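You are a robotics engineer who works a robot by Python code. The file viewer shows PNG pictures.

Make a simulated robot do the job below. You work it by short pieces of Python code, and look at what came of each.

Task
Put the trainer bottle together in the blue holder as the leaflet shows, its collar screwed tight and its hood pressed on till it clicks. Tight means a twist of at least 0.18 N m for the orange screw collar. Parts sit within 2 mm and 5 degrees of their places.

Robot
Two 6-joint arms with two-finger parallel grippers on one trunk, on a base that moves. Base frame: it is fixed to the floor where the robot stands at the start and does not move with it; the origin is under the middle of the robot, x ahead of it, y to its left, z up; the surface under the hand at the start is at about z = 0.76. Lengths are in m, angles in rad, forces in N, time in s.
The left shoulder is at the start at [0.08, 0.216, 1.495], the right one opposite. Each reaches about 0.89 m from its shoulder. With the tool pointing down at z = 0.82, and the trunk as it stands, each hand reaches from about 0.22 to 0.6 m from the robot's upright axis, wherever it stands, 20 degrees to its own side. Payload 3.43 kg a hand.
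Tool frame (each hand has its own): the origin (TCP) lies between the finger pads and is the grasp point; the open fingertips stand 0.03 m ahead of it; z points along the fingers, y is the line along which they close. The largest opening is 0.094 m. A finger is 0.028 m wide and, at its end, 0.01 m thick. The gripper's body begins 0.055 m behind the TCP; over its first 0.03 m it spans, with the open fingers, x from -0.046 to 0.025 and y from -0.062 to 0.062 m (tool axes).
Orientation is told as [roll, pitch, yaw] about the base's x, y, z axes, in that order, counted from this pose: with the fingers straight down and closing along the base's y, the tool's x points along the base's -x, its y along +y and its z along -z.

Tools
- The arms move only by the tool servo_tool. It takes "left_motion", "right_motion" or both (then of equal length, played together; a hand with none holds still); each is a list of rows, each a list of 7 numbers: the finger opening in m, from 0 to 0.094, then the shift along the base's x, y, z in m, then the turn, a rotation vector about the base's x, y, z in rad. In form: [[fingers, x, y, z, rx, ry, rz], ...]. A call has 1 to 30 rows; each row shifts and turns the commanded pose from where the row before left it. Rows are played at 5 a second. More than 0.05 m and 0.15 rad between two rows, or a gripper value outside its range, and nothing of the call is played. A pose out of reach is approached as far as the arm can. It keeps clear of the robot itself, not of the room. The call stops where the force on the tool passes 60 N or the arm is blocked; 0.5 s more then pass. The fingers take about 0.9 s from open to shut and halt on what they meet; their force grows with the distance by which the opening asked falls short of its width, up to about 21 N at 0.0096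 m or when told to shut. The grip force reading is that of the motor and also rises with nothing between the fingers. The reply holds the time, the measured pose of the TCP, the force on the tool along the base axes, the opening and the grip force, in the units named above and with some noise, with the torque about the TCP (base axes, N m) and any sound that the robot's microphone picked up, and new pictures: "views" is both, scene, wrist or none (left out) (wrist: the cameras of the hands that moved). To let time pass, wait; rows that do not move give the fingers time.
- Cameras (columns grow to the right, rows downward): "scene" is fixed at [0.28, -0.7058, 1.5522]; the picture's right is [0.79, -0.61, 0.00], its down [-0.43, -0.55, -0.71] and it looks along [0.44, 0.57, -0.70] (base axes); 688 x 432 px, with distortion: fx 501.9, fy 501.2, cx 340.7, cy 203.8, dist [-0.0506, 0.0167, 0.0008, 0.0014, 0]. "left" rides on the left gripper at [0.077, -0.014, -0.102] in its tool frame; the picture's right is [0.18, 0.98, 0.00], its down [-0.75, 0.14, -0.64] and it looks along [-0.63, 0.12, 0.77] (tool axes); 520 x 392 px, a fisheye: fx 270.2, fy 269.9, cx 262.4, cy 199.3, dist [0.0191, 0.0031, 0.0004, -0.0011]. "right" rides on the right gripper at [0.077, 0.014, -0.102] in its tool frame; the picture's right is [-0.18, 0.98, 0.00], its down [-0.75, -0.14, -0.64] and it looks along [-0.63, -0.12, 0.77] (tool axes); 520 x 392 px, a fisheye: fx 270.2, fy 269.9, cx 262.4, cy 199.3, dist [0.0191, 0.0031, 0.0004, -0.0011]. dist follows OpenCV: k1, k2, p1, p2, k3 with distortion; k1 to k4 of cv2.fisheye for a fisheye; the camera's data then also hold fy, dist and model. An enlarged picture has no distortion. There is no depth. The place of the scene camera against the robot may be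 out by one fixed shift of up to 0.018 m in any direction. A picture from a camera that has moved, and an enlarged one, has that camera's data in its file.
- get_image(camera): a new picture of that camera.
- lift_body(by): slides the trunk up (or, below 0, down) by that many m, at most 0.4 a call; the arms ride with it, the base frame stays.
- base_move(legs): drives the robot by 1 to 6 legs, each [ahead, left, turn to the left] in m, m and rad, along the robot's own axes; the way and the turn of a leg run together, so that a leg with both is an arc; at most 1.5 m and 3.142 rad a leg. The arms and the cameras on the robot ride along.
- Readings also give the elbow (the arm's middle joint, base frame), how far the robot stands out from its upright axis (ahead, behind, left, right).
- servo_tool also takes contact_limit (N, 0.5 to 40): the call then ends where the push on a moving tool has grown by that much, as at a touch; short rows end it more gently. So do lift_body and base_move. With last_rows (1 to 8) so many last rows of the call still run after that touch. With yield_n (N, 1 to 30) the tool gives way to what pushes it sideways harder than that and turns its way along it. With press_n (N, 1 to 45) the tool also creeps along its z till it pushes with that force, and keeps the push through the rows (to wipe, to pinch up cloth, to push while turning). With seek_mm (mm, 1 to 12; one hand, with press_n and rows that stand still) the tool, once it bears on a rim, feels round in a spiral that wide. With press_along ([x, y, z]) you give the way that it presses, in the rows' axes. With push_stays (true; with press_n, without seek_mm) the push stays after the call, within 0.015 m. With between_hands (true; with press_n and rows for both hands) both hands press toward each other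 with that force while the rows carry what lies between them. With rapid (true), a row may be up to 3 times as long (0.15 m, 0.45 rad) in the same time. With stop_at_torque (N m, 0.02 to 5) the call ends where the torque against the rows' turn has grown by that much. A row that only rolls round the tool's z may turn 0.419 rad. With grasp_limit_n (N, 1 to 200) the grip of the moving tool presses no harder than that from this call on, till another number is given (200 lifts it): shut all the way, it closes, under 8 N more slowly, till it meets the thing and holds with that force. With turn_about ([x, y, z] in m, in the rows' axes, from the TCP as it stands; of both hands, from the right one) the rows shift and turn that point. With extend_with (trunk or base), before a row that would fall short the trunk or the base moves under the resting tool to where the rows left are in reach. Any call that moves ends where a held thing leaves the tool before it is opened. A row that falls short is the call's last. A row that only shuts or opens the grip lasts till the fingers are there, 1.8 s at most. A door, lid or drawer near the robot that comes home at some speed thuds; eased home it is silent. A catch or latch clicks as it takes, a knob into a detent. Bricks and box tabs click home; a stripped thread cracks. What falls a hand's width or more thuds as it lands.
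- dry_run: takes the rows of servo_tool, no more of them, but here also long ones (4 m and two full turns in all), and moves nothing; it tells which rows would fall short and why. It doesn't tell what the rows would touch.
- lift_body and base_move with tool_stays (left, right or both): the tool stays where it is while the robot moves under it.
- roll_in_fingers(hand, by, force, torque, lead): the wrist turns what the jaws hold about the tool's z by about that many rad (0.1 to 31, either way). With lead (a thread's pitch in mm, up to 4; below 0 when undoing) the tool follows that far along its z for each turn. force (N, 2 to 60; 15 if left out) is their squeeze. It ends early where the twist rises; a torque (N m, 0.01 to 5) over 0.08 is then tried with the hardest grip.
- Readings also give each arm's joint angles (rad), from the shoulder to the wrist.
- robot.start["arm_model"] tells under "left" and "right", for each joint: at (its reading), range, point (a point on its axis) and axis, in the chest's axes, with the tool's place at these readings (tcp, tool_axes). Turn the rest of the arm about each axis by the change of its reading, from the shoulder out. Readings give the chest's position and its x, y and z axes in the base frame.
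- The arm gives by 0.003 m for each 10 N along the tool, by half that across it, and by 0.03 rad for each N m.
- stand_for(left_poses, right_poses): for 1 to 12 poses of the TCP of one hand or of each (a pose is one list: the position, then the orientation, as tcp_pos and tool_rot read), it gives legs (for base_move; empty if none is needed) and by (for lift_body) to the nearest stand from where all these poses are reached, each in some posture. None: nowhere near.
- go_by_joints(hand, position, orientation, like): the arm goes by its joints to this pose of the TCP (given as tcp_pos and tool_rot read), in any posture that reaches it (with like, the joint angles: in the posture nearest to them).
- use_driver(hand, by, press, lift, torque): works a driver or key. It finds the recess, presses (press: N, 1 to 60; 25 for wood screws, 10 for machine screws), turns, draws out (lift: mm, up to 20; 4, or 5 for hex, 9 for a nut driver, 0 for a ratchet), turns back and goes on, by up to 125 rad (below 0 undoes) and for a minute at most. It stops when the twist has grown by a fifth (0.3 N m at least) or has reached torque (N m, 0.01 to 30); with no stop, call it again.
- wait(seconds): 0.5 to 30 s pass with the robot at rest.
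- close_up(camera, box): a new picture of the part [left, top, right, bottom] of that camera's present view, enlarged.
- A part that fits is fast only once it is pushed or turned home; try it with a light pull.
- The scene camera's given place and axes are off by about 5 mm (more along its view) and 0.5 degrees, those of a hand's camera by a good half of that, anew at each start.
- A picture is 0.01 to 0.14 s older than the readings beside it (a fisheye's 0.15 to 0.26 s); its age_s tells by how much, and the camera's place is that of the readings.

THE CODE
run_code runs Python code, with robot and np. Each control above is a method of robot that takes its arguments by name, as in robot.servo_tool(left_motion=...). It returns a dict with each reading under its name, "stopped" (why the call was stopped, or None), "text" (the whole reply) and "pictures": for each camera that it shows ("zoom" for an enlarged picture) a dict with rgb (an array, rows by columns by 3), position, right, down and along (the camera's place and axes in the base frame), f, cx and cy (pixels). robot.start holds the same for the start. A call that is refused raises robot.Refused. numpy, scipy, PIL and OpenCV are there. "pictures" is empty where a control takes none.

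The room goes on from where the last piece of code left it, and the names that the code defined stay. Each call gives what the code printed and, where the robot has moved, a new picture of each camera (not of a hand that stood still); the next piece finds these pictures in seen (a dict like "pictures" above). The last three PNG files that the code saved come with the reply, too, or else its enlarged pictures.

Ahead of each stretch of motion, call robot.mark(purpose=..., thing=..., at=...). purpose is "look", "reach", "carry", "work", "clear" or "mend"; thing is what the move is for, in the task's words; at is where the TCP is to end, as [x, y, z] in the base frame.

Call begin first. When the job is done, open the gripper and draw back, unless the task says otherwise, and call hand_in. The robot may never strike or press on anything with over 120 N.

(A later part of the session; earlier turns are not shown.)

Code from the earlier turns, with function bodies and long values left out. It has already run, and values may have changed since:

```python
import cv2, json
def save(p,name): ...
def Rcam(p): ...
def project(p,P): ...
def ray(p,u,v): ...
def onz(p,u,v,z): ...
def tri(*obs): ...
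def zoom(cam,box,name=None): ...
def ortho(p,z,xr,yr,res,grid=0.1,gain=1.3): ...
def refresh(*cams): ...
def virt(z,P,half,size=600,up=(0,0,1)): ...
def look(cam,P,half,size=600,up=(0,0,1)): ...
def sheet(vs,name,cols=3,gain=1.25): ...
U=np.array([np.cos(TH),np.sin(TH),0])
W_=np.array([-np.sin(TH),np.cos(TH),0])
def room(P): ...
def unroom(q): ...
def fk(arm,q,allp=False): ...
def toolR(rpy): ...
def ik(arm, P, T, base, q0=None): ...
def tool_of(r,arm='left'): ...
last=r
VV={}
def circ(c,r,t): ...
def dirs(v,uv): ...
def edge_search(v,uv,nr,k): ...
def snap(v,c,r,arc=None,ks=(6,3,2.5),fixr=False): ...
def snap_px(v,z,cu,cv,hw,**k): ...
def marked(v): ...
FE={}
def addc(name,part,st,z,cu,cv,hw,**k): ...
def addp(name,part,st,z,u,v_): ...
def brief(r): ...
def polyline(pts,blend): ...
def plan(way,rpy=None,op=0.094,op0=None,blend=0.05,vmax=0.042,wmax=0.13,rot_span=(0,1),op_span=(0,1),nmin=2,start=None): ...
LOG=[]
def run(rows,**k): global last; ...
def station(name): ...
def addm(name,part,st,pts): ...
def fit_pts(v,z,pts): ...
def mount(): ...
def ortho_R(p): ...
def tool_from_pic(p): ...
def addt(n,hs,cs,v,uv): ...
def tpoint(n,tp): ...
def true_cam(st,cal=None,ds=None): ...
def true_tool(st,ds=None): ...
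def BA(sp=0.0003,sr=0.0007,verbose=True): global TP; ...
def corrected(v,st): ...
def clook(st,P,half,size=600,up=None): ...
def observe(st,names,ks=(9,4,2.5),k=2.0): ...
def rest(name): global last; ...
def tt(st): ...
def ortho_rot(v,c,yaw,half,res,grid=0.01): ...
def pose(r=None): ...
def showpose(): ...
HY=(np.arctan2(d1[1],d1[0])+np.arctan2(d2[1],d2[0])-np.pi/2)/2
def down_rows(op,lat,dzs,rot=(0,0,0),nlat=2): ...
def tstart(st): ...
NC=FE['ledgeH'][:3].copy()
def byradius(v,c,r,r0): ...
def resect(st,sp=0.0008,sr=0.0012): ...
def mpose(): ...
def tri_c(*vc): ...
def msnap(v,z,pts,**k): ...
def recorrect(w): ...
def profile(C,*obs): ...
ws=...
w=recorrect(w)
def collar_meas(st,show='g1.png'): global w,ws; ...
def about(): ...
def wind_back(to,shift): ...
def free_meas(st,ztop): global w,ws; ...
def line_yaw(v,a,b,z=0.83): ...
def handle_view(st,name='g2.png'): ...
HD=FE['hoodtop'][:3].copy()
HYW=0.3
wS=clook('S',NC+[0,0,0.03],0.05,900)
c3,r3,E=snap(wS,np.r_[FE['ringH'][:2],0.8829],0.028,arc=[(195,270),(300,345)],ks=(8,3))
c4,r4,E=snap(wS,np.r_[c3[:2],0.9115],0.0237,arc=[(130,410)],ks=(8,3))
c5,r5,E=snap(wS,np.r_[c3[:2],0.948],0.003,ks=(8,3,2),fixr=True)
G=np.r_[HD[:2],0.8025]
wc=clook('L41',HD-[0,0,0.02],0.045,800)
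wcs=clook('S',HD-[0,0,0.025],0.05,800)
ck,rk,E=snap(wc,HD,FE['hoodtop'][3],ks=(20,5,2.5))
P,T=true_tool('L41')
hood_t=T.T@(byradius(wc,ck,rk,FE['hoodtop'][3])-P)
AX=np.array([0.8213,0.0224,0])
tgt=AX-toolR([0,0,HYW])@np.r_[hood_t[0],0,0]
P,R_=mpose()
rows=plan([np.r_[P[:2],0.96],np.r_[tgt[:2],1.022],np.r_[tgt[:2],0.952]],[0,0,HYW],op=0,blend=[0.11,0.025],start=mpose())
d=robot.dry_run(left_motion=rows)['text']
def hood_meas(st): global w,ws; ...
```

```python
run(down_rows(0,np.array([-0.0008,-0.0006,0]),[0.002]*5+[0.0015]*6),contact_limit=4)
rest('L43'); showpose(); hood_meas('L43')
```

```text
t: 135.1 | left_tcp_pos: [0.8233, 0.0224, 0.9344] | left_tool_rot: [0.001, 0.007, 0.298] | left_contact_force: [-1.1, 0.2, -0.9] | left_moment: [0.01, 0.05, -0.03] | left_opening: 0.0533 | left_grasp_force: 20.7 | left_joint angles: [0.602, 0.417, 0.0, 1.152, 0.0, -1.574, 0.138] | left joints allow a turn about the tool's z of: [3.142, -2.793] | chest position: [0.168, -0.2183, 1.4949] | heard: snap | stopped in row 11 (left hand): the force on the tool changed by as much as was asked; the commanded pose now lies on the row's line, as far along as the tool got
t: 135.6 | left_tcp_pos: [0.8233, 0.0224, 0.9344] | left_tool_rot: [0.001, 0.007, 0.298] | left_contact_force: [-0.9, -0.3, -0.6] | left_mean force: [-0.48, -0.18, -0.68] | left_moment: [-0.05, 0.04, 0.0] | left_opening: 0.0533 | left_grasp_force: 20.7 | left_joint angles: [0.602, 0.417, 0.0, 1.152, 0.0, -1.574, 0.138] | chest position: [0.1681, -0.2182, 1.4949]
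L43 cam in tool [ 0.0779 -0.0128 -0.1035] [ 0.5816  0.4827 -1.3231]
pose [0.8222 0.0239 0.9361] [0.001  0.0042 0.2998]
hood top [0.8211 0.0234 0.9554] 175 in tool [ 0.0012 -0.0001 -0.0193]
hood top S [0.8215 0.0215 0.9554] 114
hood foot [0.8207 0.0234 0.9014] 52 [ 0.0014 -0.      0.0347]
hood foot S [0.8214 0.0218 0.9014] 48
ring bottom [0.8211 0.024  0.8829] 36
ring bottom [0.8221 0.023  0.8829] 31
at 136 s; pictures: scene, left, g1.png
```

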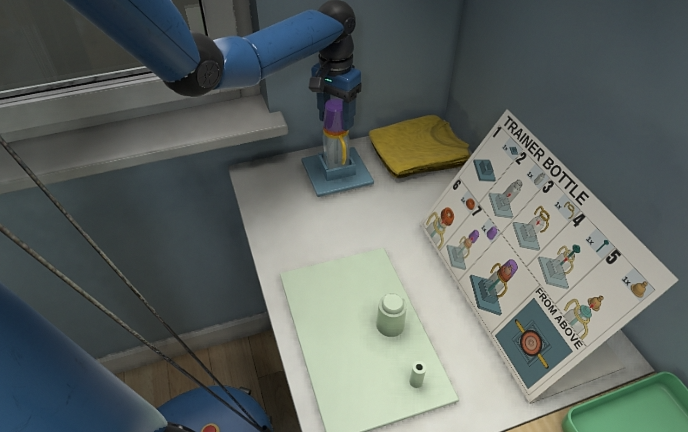

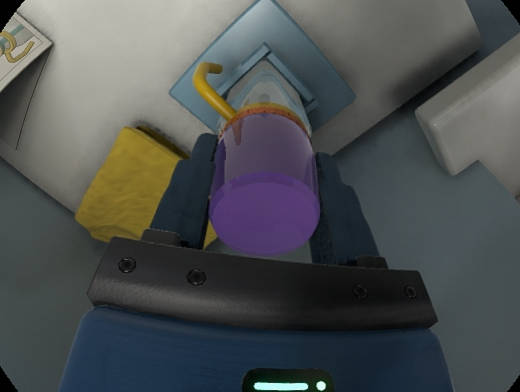

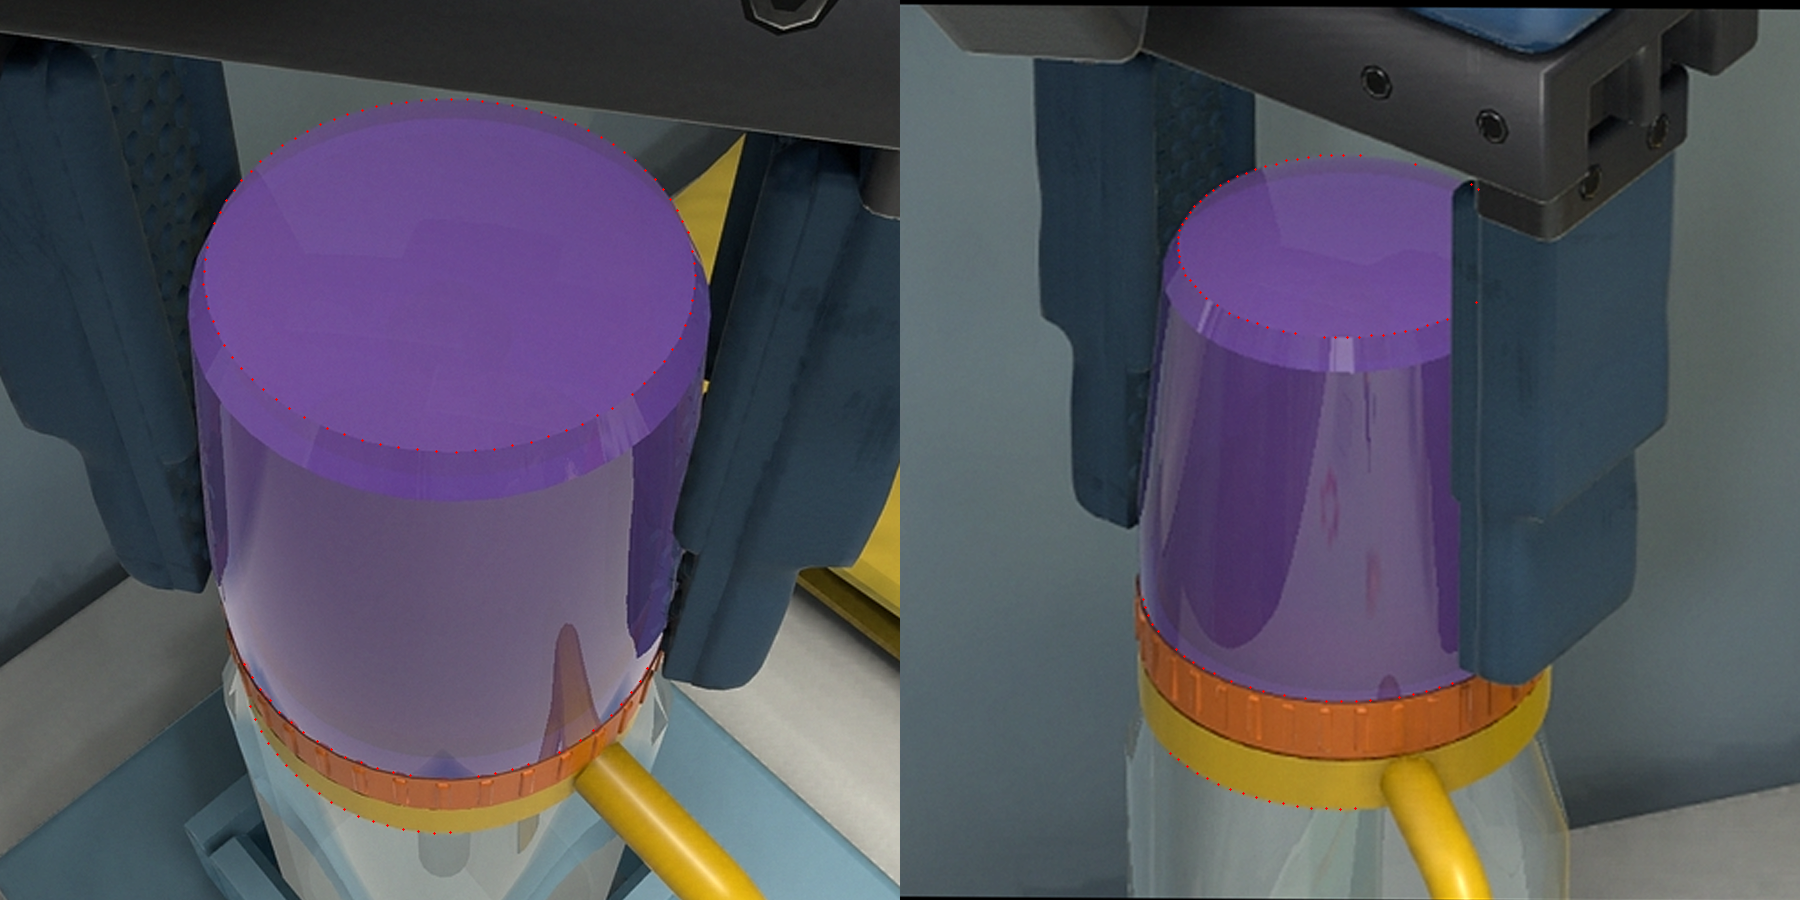

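```python
robot.mark(purpose='work',thing='hood',at=[0.8228,0.0228,0.934])
run([[0,0,0,0,0,0,0]]*4,press_n=10); station('L44'); hood_meas('L44'); wsA=ws
fz=last['left_contact_force'][2]
run([[0,0,0,0.0022,0,0,0]]*3)
rest('L45'); hood_meas('L45'); sheet([wsA,ws],'g2.png',2,1.6)
```

```text
t: 136.5 | left_tcp_pos: [0.8232, 0.0225, 0.9342] | left_tool_rot: [0.001, 0.006, 0.299] | left_contact_force: [-2.4, 0.2, 9.3] | left_mean force: [-1.27, 0.03, 8.1] | left_moment: [-0.11, 0.11, -0.03] | left_opening: 0.0533 | left_grasp_force: 20.9 | left_joint angles: [0.602, 0.422, 0.0, 1.141, 0.002, -1.569, 0.136] | left joints allow a turn about the tool's z of: [3.142, -2.793] | chest position: [0.1667, -0.219, 1.4929]
L44 cam in tool [ 0.078  -0.0127 -0.1034] [ 0.581   0.4836 -1.3236]
hood top [0.8209 0.0235 0.9553] 176 in tool [ 0.0013 -0.0001 -0.0194]
hood top S [0.8212 0.0216 0.9553] 120
hood foot [0.8206 0.0235 0.9013] 52 [ 0.0014 -0.      0.0346]
hood foot S [0.8212 0.0218 0.9013] 48
ring bottom [0.8209 0.024  0.8829] 36
ring bottom [0.8218 0.0229 0.8829] 31
t: 137.9 | left_tcp_pos: [0.8229, 0.0227, 0.9349] | left_tool_rot: [-0.002, 0.006, 0.297] | left_contact_force: [-0.7, -1.2, -1.0] | left_moment: [-0.1, -0.02, 0.0] | left_opening: 0.0533 | left_grasp_force: 21.1 | left_joint angles: [0.604, 0.415, 0.0, 1.159, 0.002, -1.576, 0.136] | left joints allow a turn about the tool's z of: [3.142, -2.793] | chest position: [0.1683, -0.2187, 1.4936]
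t: 138.4 | left_tcp_pos: [0.8228, 0.0228, 0.9349] | left_tool_rot: [-0.002, 0.006, 0.297] | left_contact_force: [0.3, -0.8, -0.8] | left_mean force: [0.15, -0.4, -1.62] | left_moment: [-0.11, -0.05, 0.0] | left_opening: 0.0533 | left_grasp_force: 20.9 | left_joint angles: [0.604, 0.414, 0.0, 1.159, 0.003, -1.576, 0.134] | chest position: [0.1683, -0.2186, 1.4936]
L45 cam in tool [ 0.0775 -0.0128 -0.1023] [ 0.5824  0.4829 -1.3229]
hood top [0.821  0.024  0.9549] 174 in tool [ 0.0013 -0.0001 -0.0194]
hood top S [0.8219 0.0232 0.9549] 128
hood foot [0.8207 0.024  0.9009] 53 [ 0.0014 -0.      0.0346]
hood foot S [0.8218 0.0233 0.9009] 50
ring bottom [0.821  0.0244 0.8829] 36
ring bottom [0.822  0.0237 0.8829] 31
at 138 s; pictures: scene, g1.png, g2.png
```

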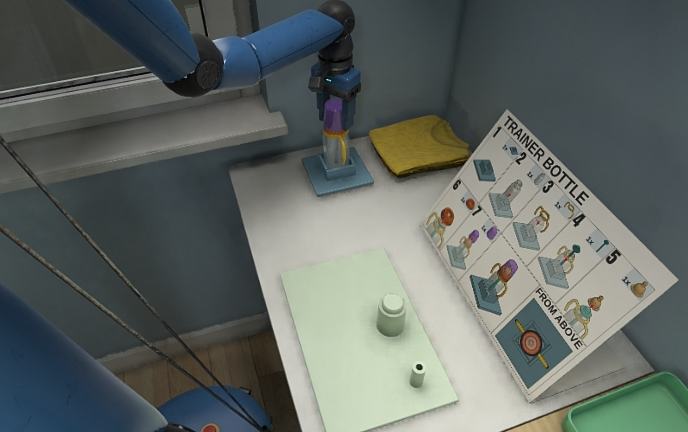

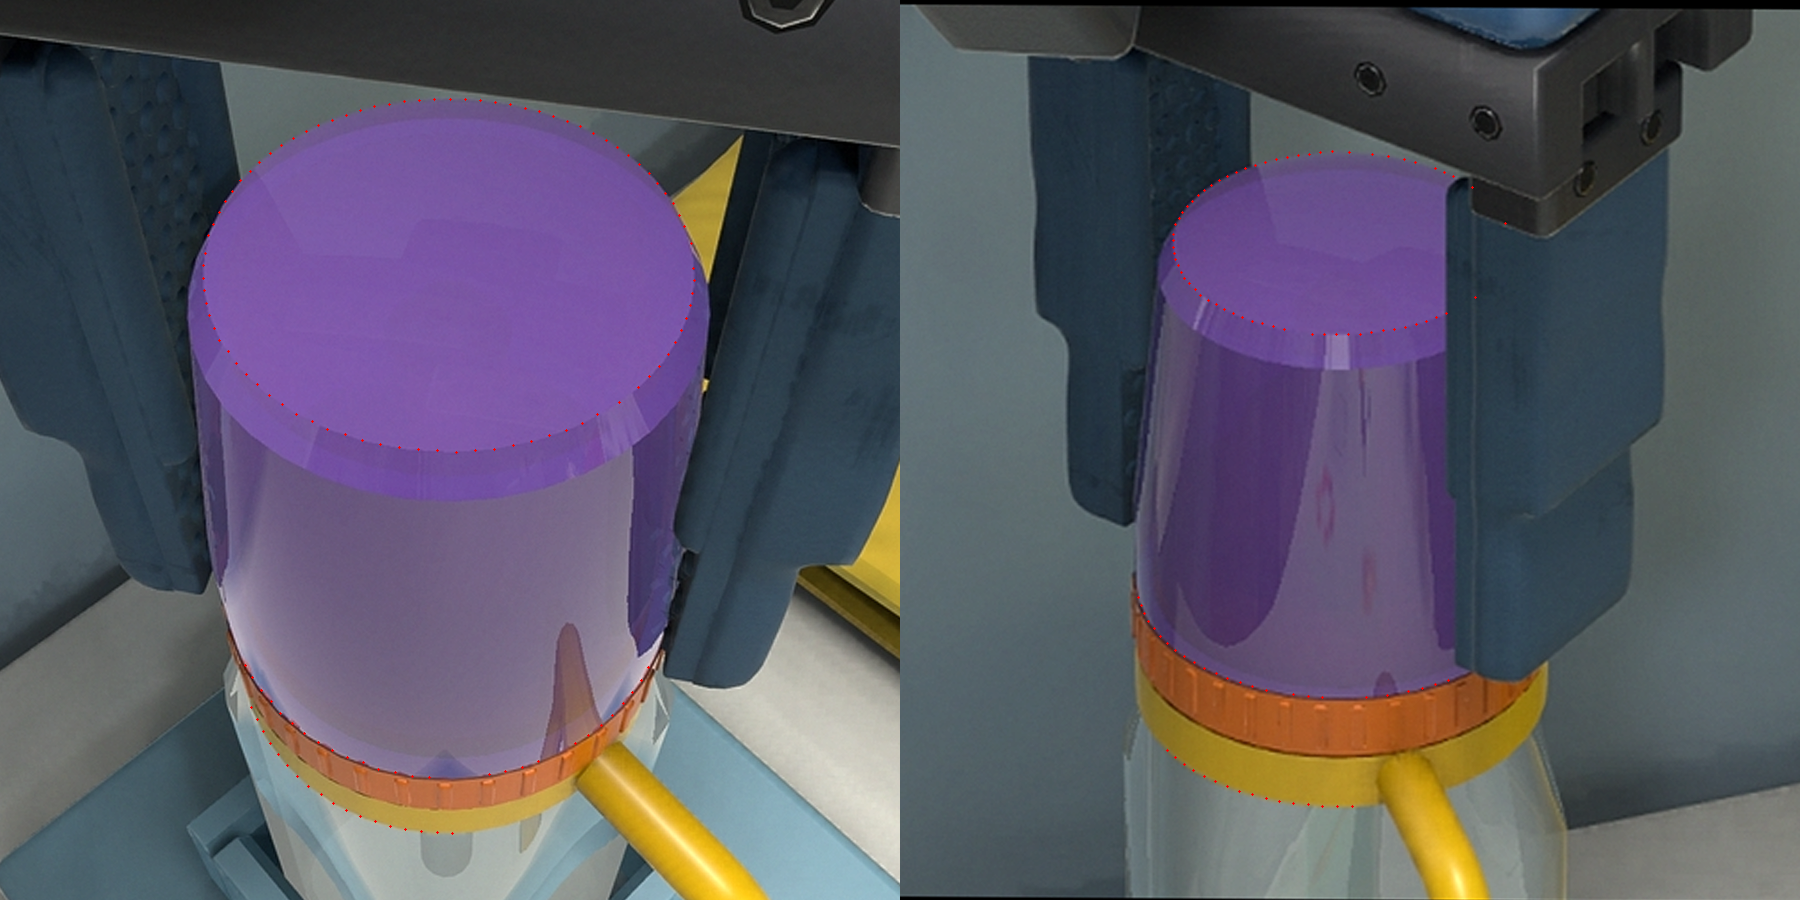

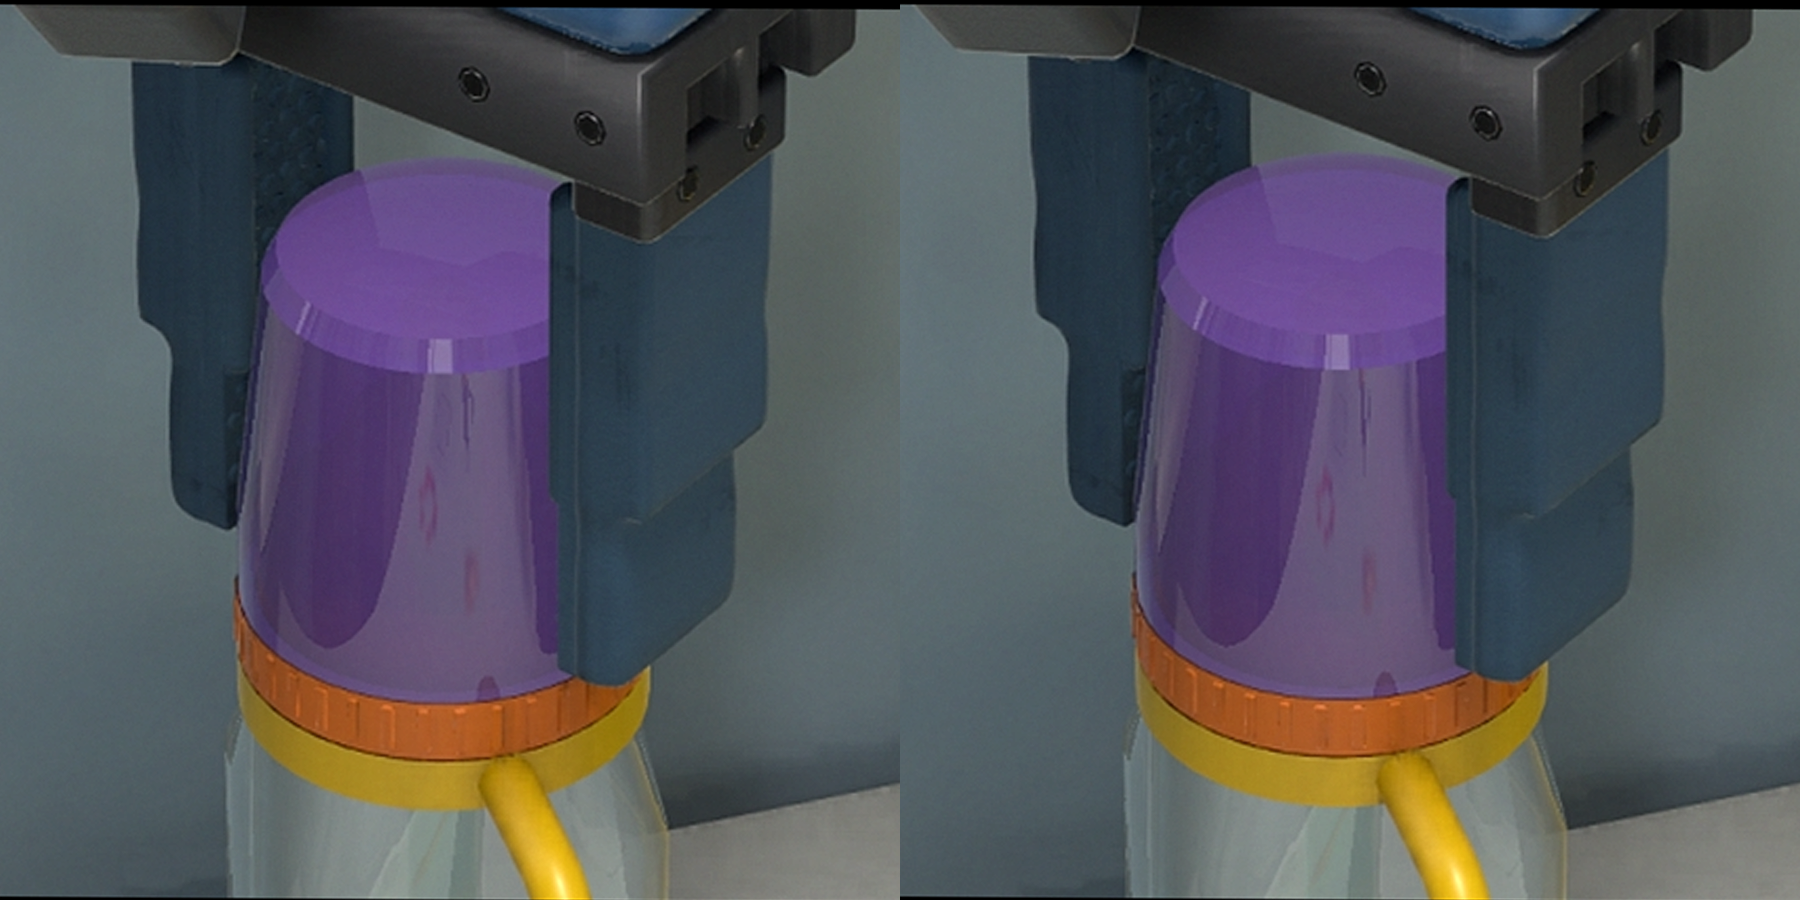

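```python
run(down_rows(0,-0.0008*W_,[0.001,0.001,0.0008]),contact_limit=4)
P,R_=mpose(); END=np.r_[P[:2],1.02]-0.10*U-0.06*W_
robot.mark(purpose='clear',thing='hood',at=END.tolist())
run([[0.078,0,0,0,0,0,0]])
rows=plan([np.r_[P[:2],1.02],END],[0,0,HYW],op=0.094,op0=0.078,blend=0.02,start=mpose())
d=robot.dry_run(left_motion=rows)['text']; print(len(rows),d)
if 'every row' in d:
    run(rows); rest('L46'); showpose()
    wS=clook('S',NC-[0,0,0.02],0.11,900); wh=clook('L46',NC-[0,0,0.02],0.11,900)
    for n in ('tNL','tNR','tFR','bNR'): print(n,project(wS,FE[n]))
    sheet([wh,wS],'g1.png',2,1.5)
```

```text
t: 139.3 | left_tcp_pos: [0.8225, 0.0232, 0.935] | left_tool_rot: [0.0, 0.004, 0.297] | left_contact_force: [-0.1, 0.0, 2.4] | left_moment: [-0.08, -0.01, 0.03] | left_opening: 0.0533 | left_grasp_force: 20.9 | left_joint angles: [0.602, 0.415, 0.0, 1.154, 0.0, -1.573, 0.136] | left joints allow a turn about the tool's z of: [3.142, -2.793] | chest position: [0.1669, -0.2187, 1.4949]
t: 140.1 | left_tcp_pos: [0.8216, 0.0229, 0.934] | left_tool_rot: [0.0, 0.006, 0.297] | left_contact_force: [-0.5, 0.3, 0.3] | left_mean force: [0.03, -0.03, 1.12] | left_moment: [-0.01, 0.02, 0.0] | left_opening: 0.0782 | left_grasp_force: 0.1 | left_joint angles: [0.604, 0.414, 0.0, 1.155, 0.0, -1.571, 0.136] | left joints allow a turn about the tool's z of: [3.142, -2.793] | chest position: [0.1692, -0.2175, 1.4936]
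8 every row is in reach
t: 142.8 | left_tcp_pos: [0.7097, -0.0023, 1.0191] | left_tool_rot: [0.0, -0.008, 0.298] | left_contact_force: [0.2, 0.4, 0.0] | left_moment: [0.0, 0.0, 0.02] | left_opening: 0.0931 | left_grasp_force: 0.1 | left_joint angles: [0.583, 0.096, 0.0, 1.868, 0.0, -1.957, 0.155] | left joints allow a turn about the tool's z of: [3.142, -2.793] | chest position: [0.1691, -0.2175, 1.4936]
t: 143.3 | left_tcp_pos: [0.7098, -0.0023, 1.0193] | left_tool_rot: [0.0, -0.008, 0.298] | left_contact_force: [0.1, -1.2, -0.2] | left_mean force: [-0.47, 0.06, -0.06] | left_moment: [0.03, -0.01, 0.01] | left_opening: 0.0931 | left_grasp_force: 0.1 | left_joint angles: [0.583, 0.098, 0.0, 1.868, 0.0, -1.957, 0.155] | chest position: [0.169, -0.2176, 1.4936]
L46 cam in tool [ 0.0778 -0.0154 -0.1021] [ 0.5786  0.4803 -1.3248]
pose [ 0.7093 -0.0035  1.0194] [-0.0005 -0.0072  0.2989]
tNL [273.2667 585.82  ]
tNR [356.1625 758.1589]
tFR [629.778  698.5501]
bNR [357.5837 847.4127]
at 143 s; pictures: scene, left, g1.png
```

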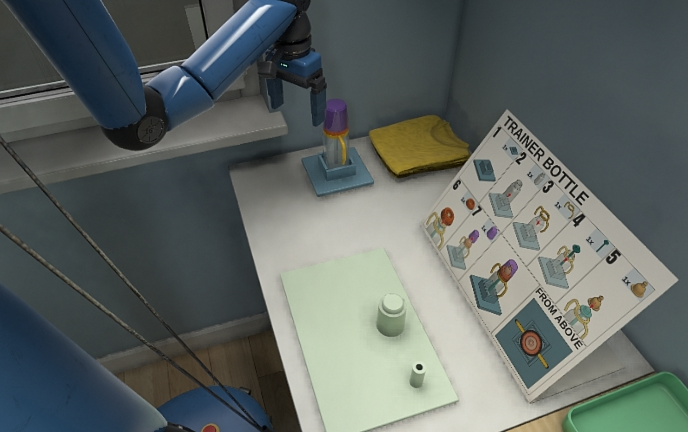

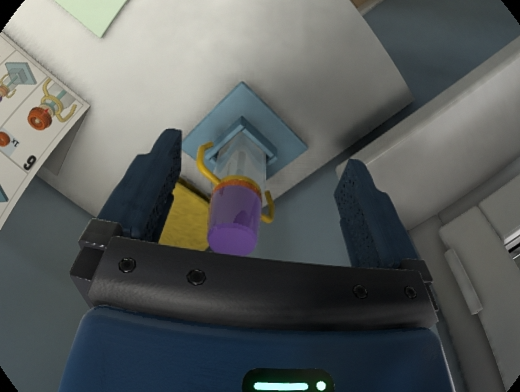

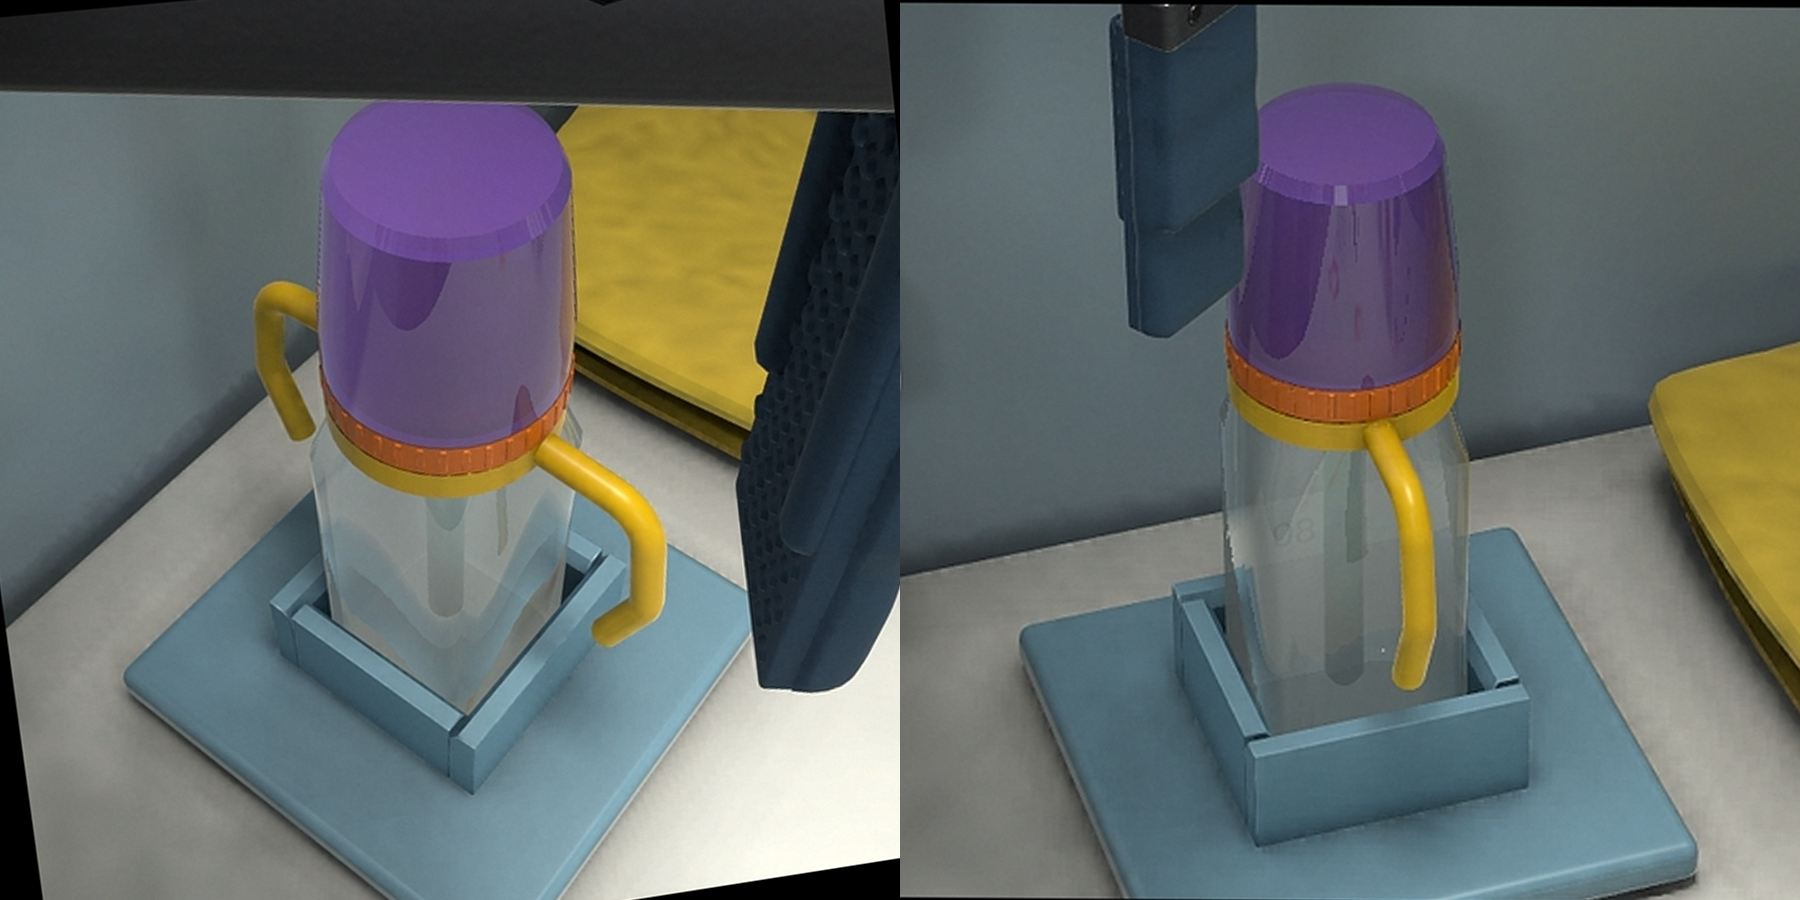

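```python
VV['holder','L46']=wh['nom']
for n,p in dict(tNL=(270,602),tNR=(474,746),bNR=(472,795),tFR=(627,561)).items(): addp(n,'holder','L46',0.8,*p)
resect('L46')
HC=np.mean([FE[k] for k in ('tNL','tNR','tFL','tFR')],0); print('pocket centre',HC)
a=clook('L46',NC+[0,0,0.03],0.065,900); b=clook('S',NC+[0,0,0.03],0.065,900)
for n,z,r_,arc in (('ring bottom',0.8829,0.028,[(200,285),(325,345)]),('hood top',0.9543,0.0219,[(200,400)])):
    c1,_,E1=snap(a,np.r_[0.8212,0.022,z],r_,arc=arc,ks=(10,4,2.5),fixr=True); c2,_,E2=snap(b,np.r_[0.8212,0.022,z],r_,arc=arc,ks=(10,4,2.5),fixr=True)
    C,e=tri_c((a,c1),(b,c2)); print(n,C,e,'off centre mm',((C-HC)[:2]*1000).round(1),c1,c2)
    if n.startswith('ring'): Cr=C
sheet([ortho_rot(a,Cr+[0,0,0.004],HY,0.07,0.0002),ortho_rot(b,Cr+[0,0,0.004],HY,0.07,0.0002)],'g2.png',2,1.5)
print([l for r in LOG for l in r['text'].split('\n') if 'heard' in l])
```

```text
resect L46 [-0.05  0.34 -0.15  0.4   0.08  0.1 ] 4.3 (array([ 0.7092, -0.0031,  1.0192]), array([-0.0001, -0.0073,  0.299 ]))
pocket centre [0.8212 0.0213 0.8026]
ring bottom [0.8208 0.0224 0.8831] 0.36 off centre mm [-0.4  1.1] [0.8207 0.0224 0.8829] [0.8212 0.0228 0.8829]
hood top [0.8209 0.0221 0.9547] 0.42 off centre mm [-0.3  0.9] [0.821  0.0222 0.9543] [0.8215 0.0228 0.9543]
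['heard: snap']
at 143 s; pictures: g2.png
```

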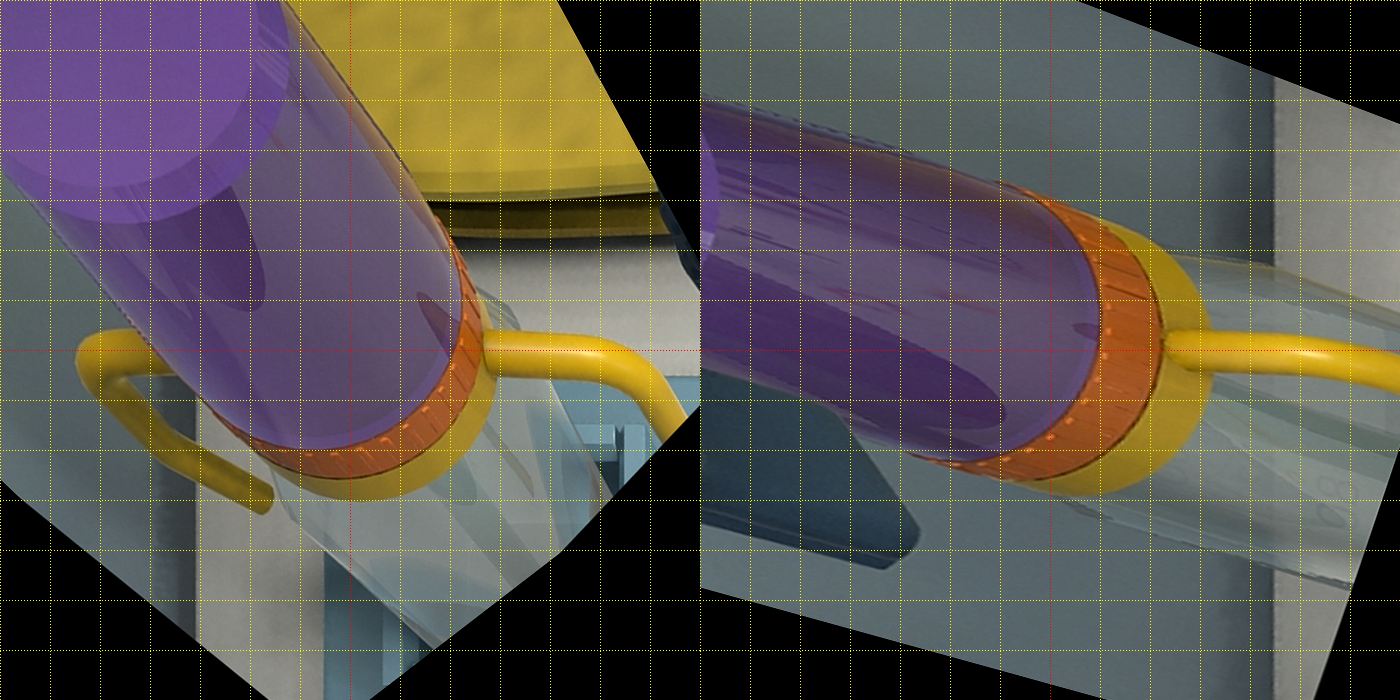

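Request:
hand_in()

```text
Handed in.
```

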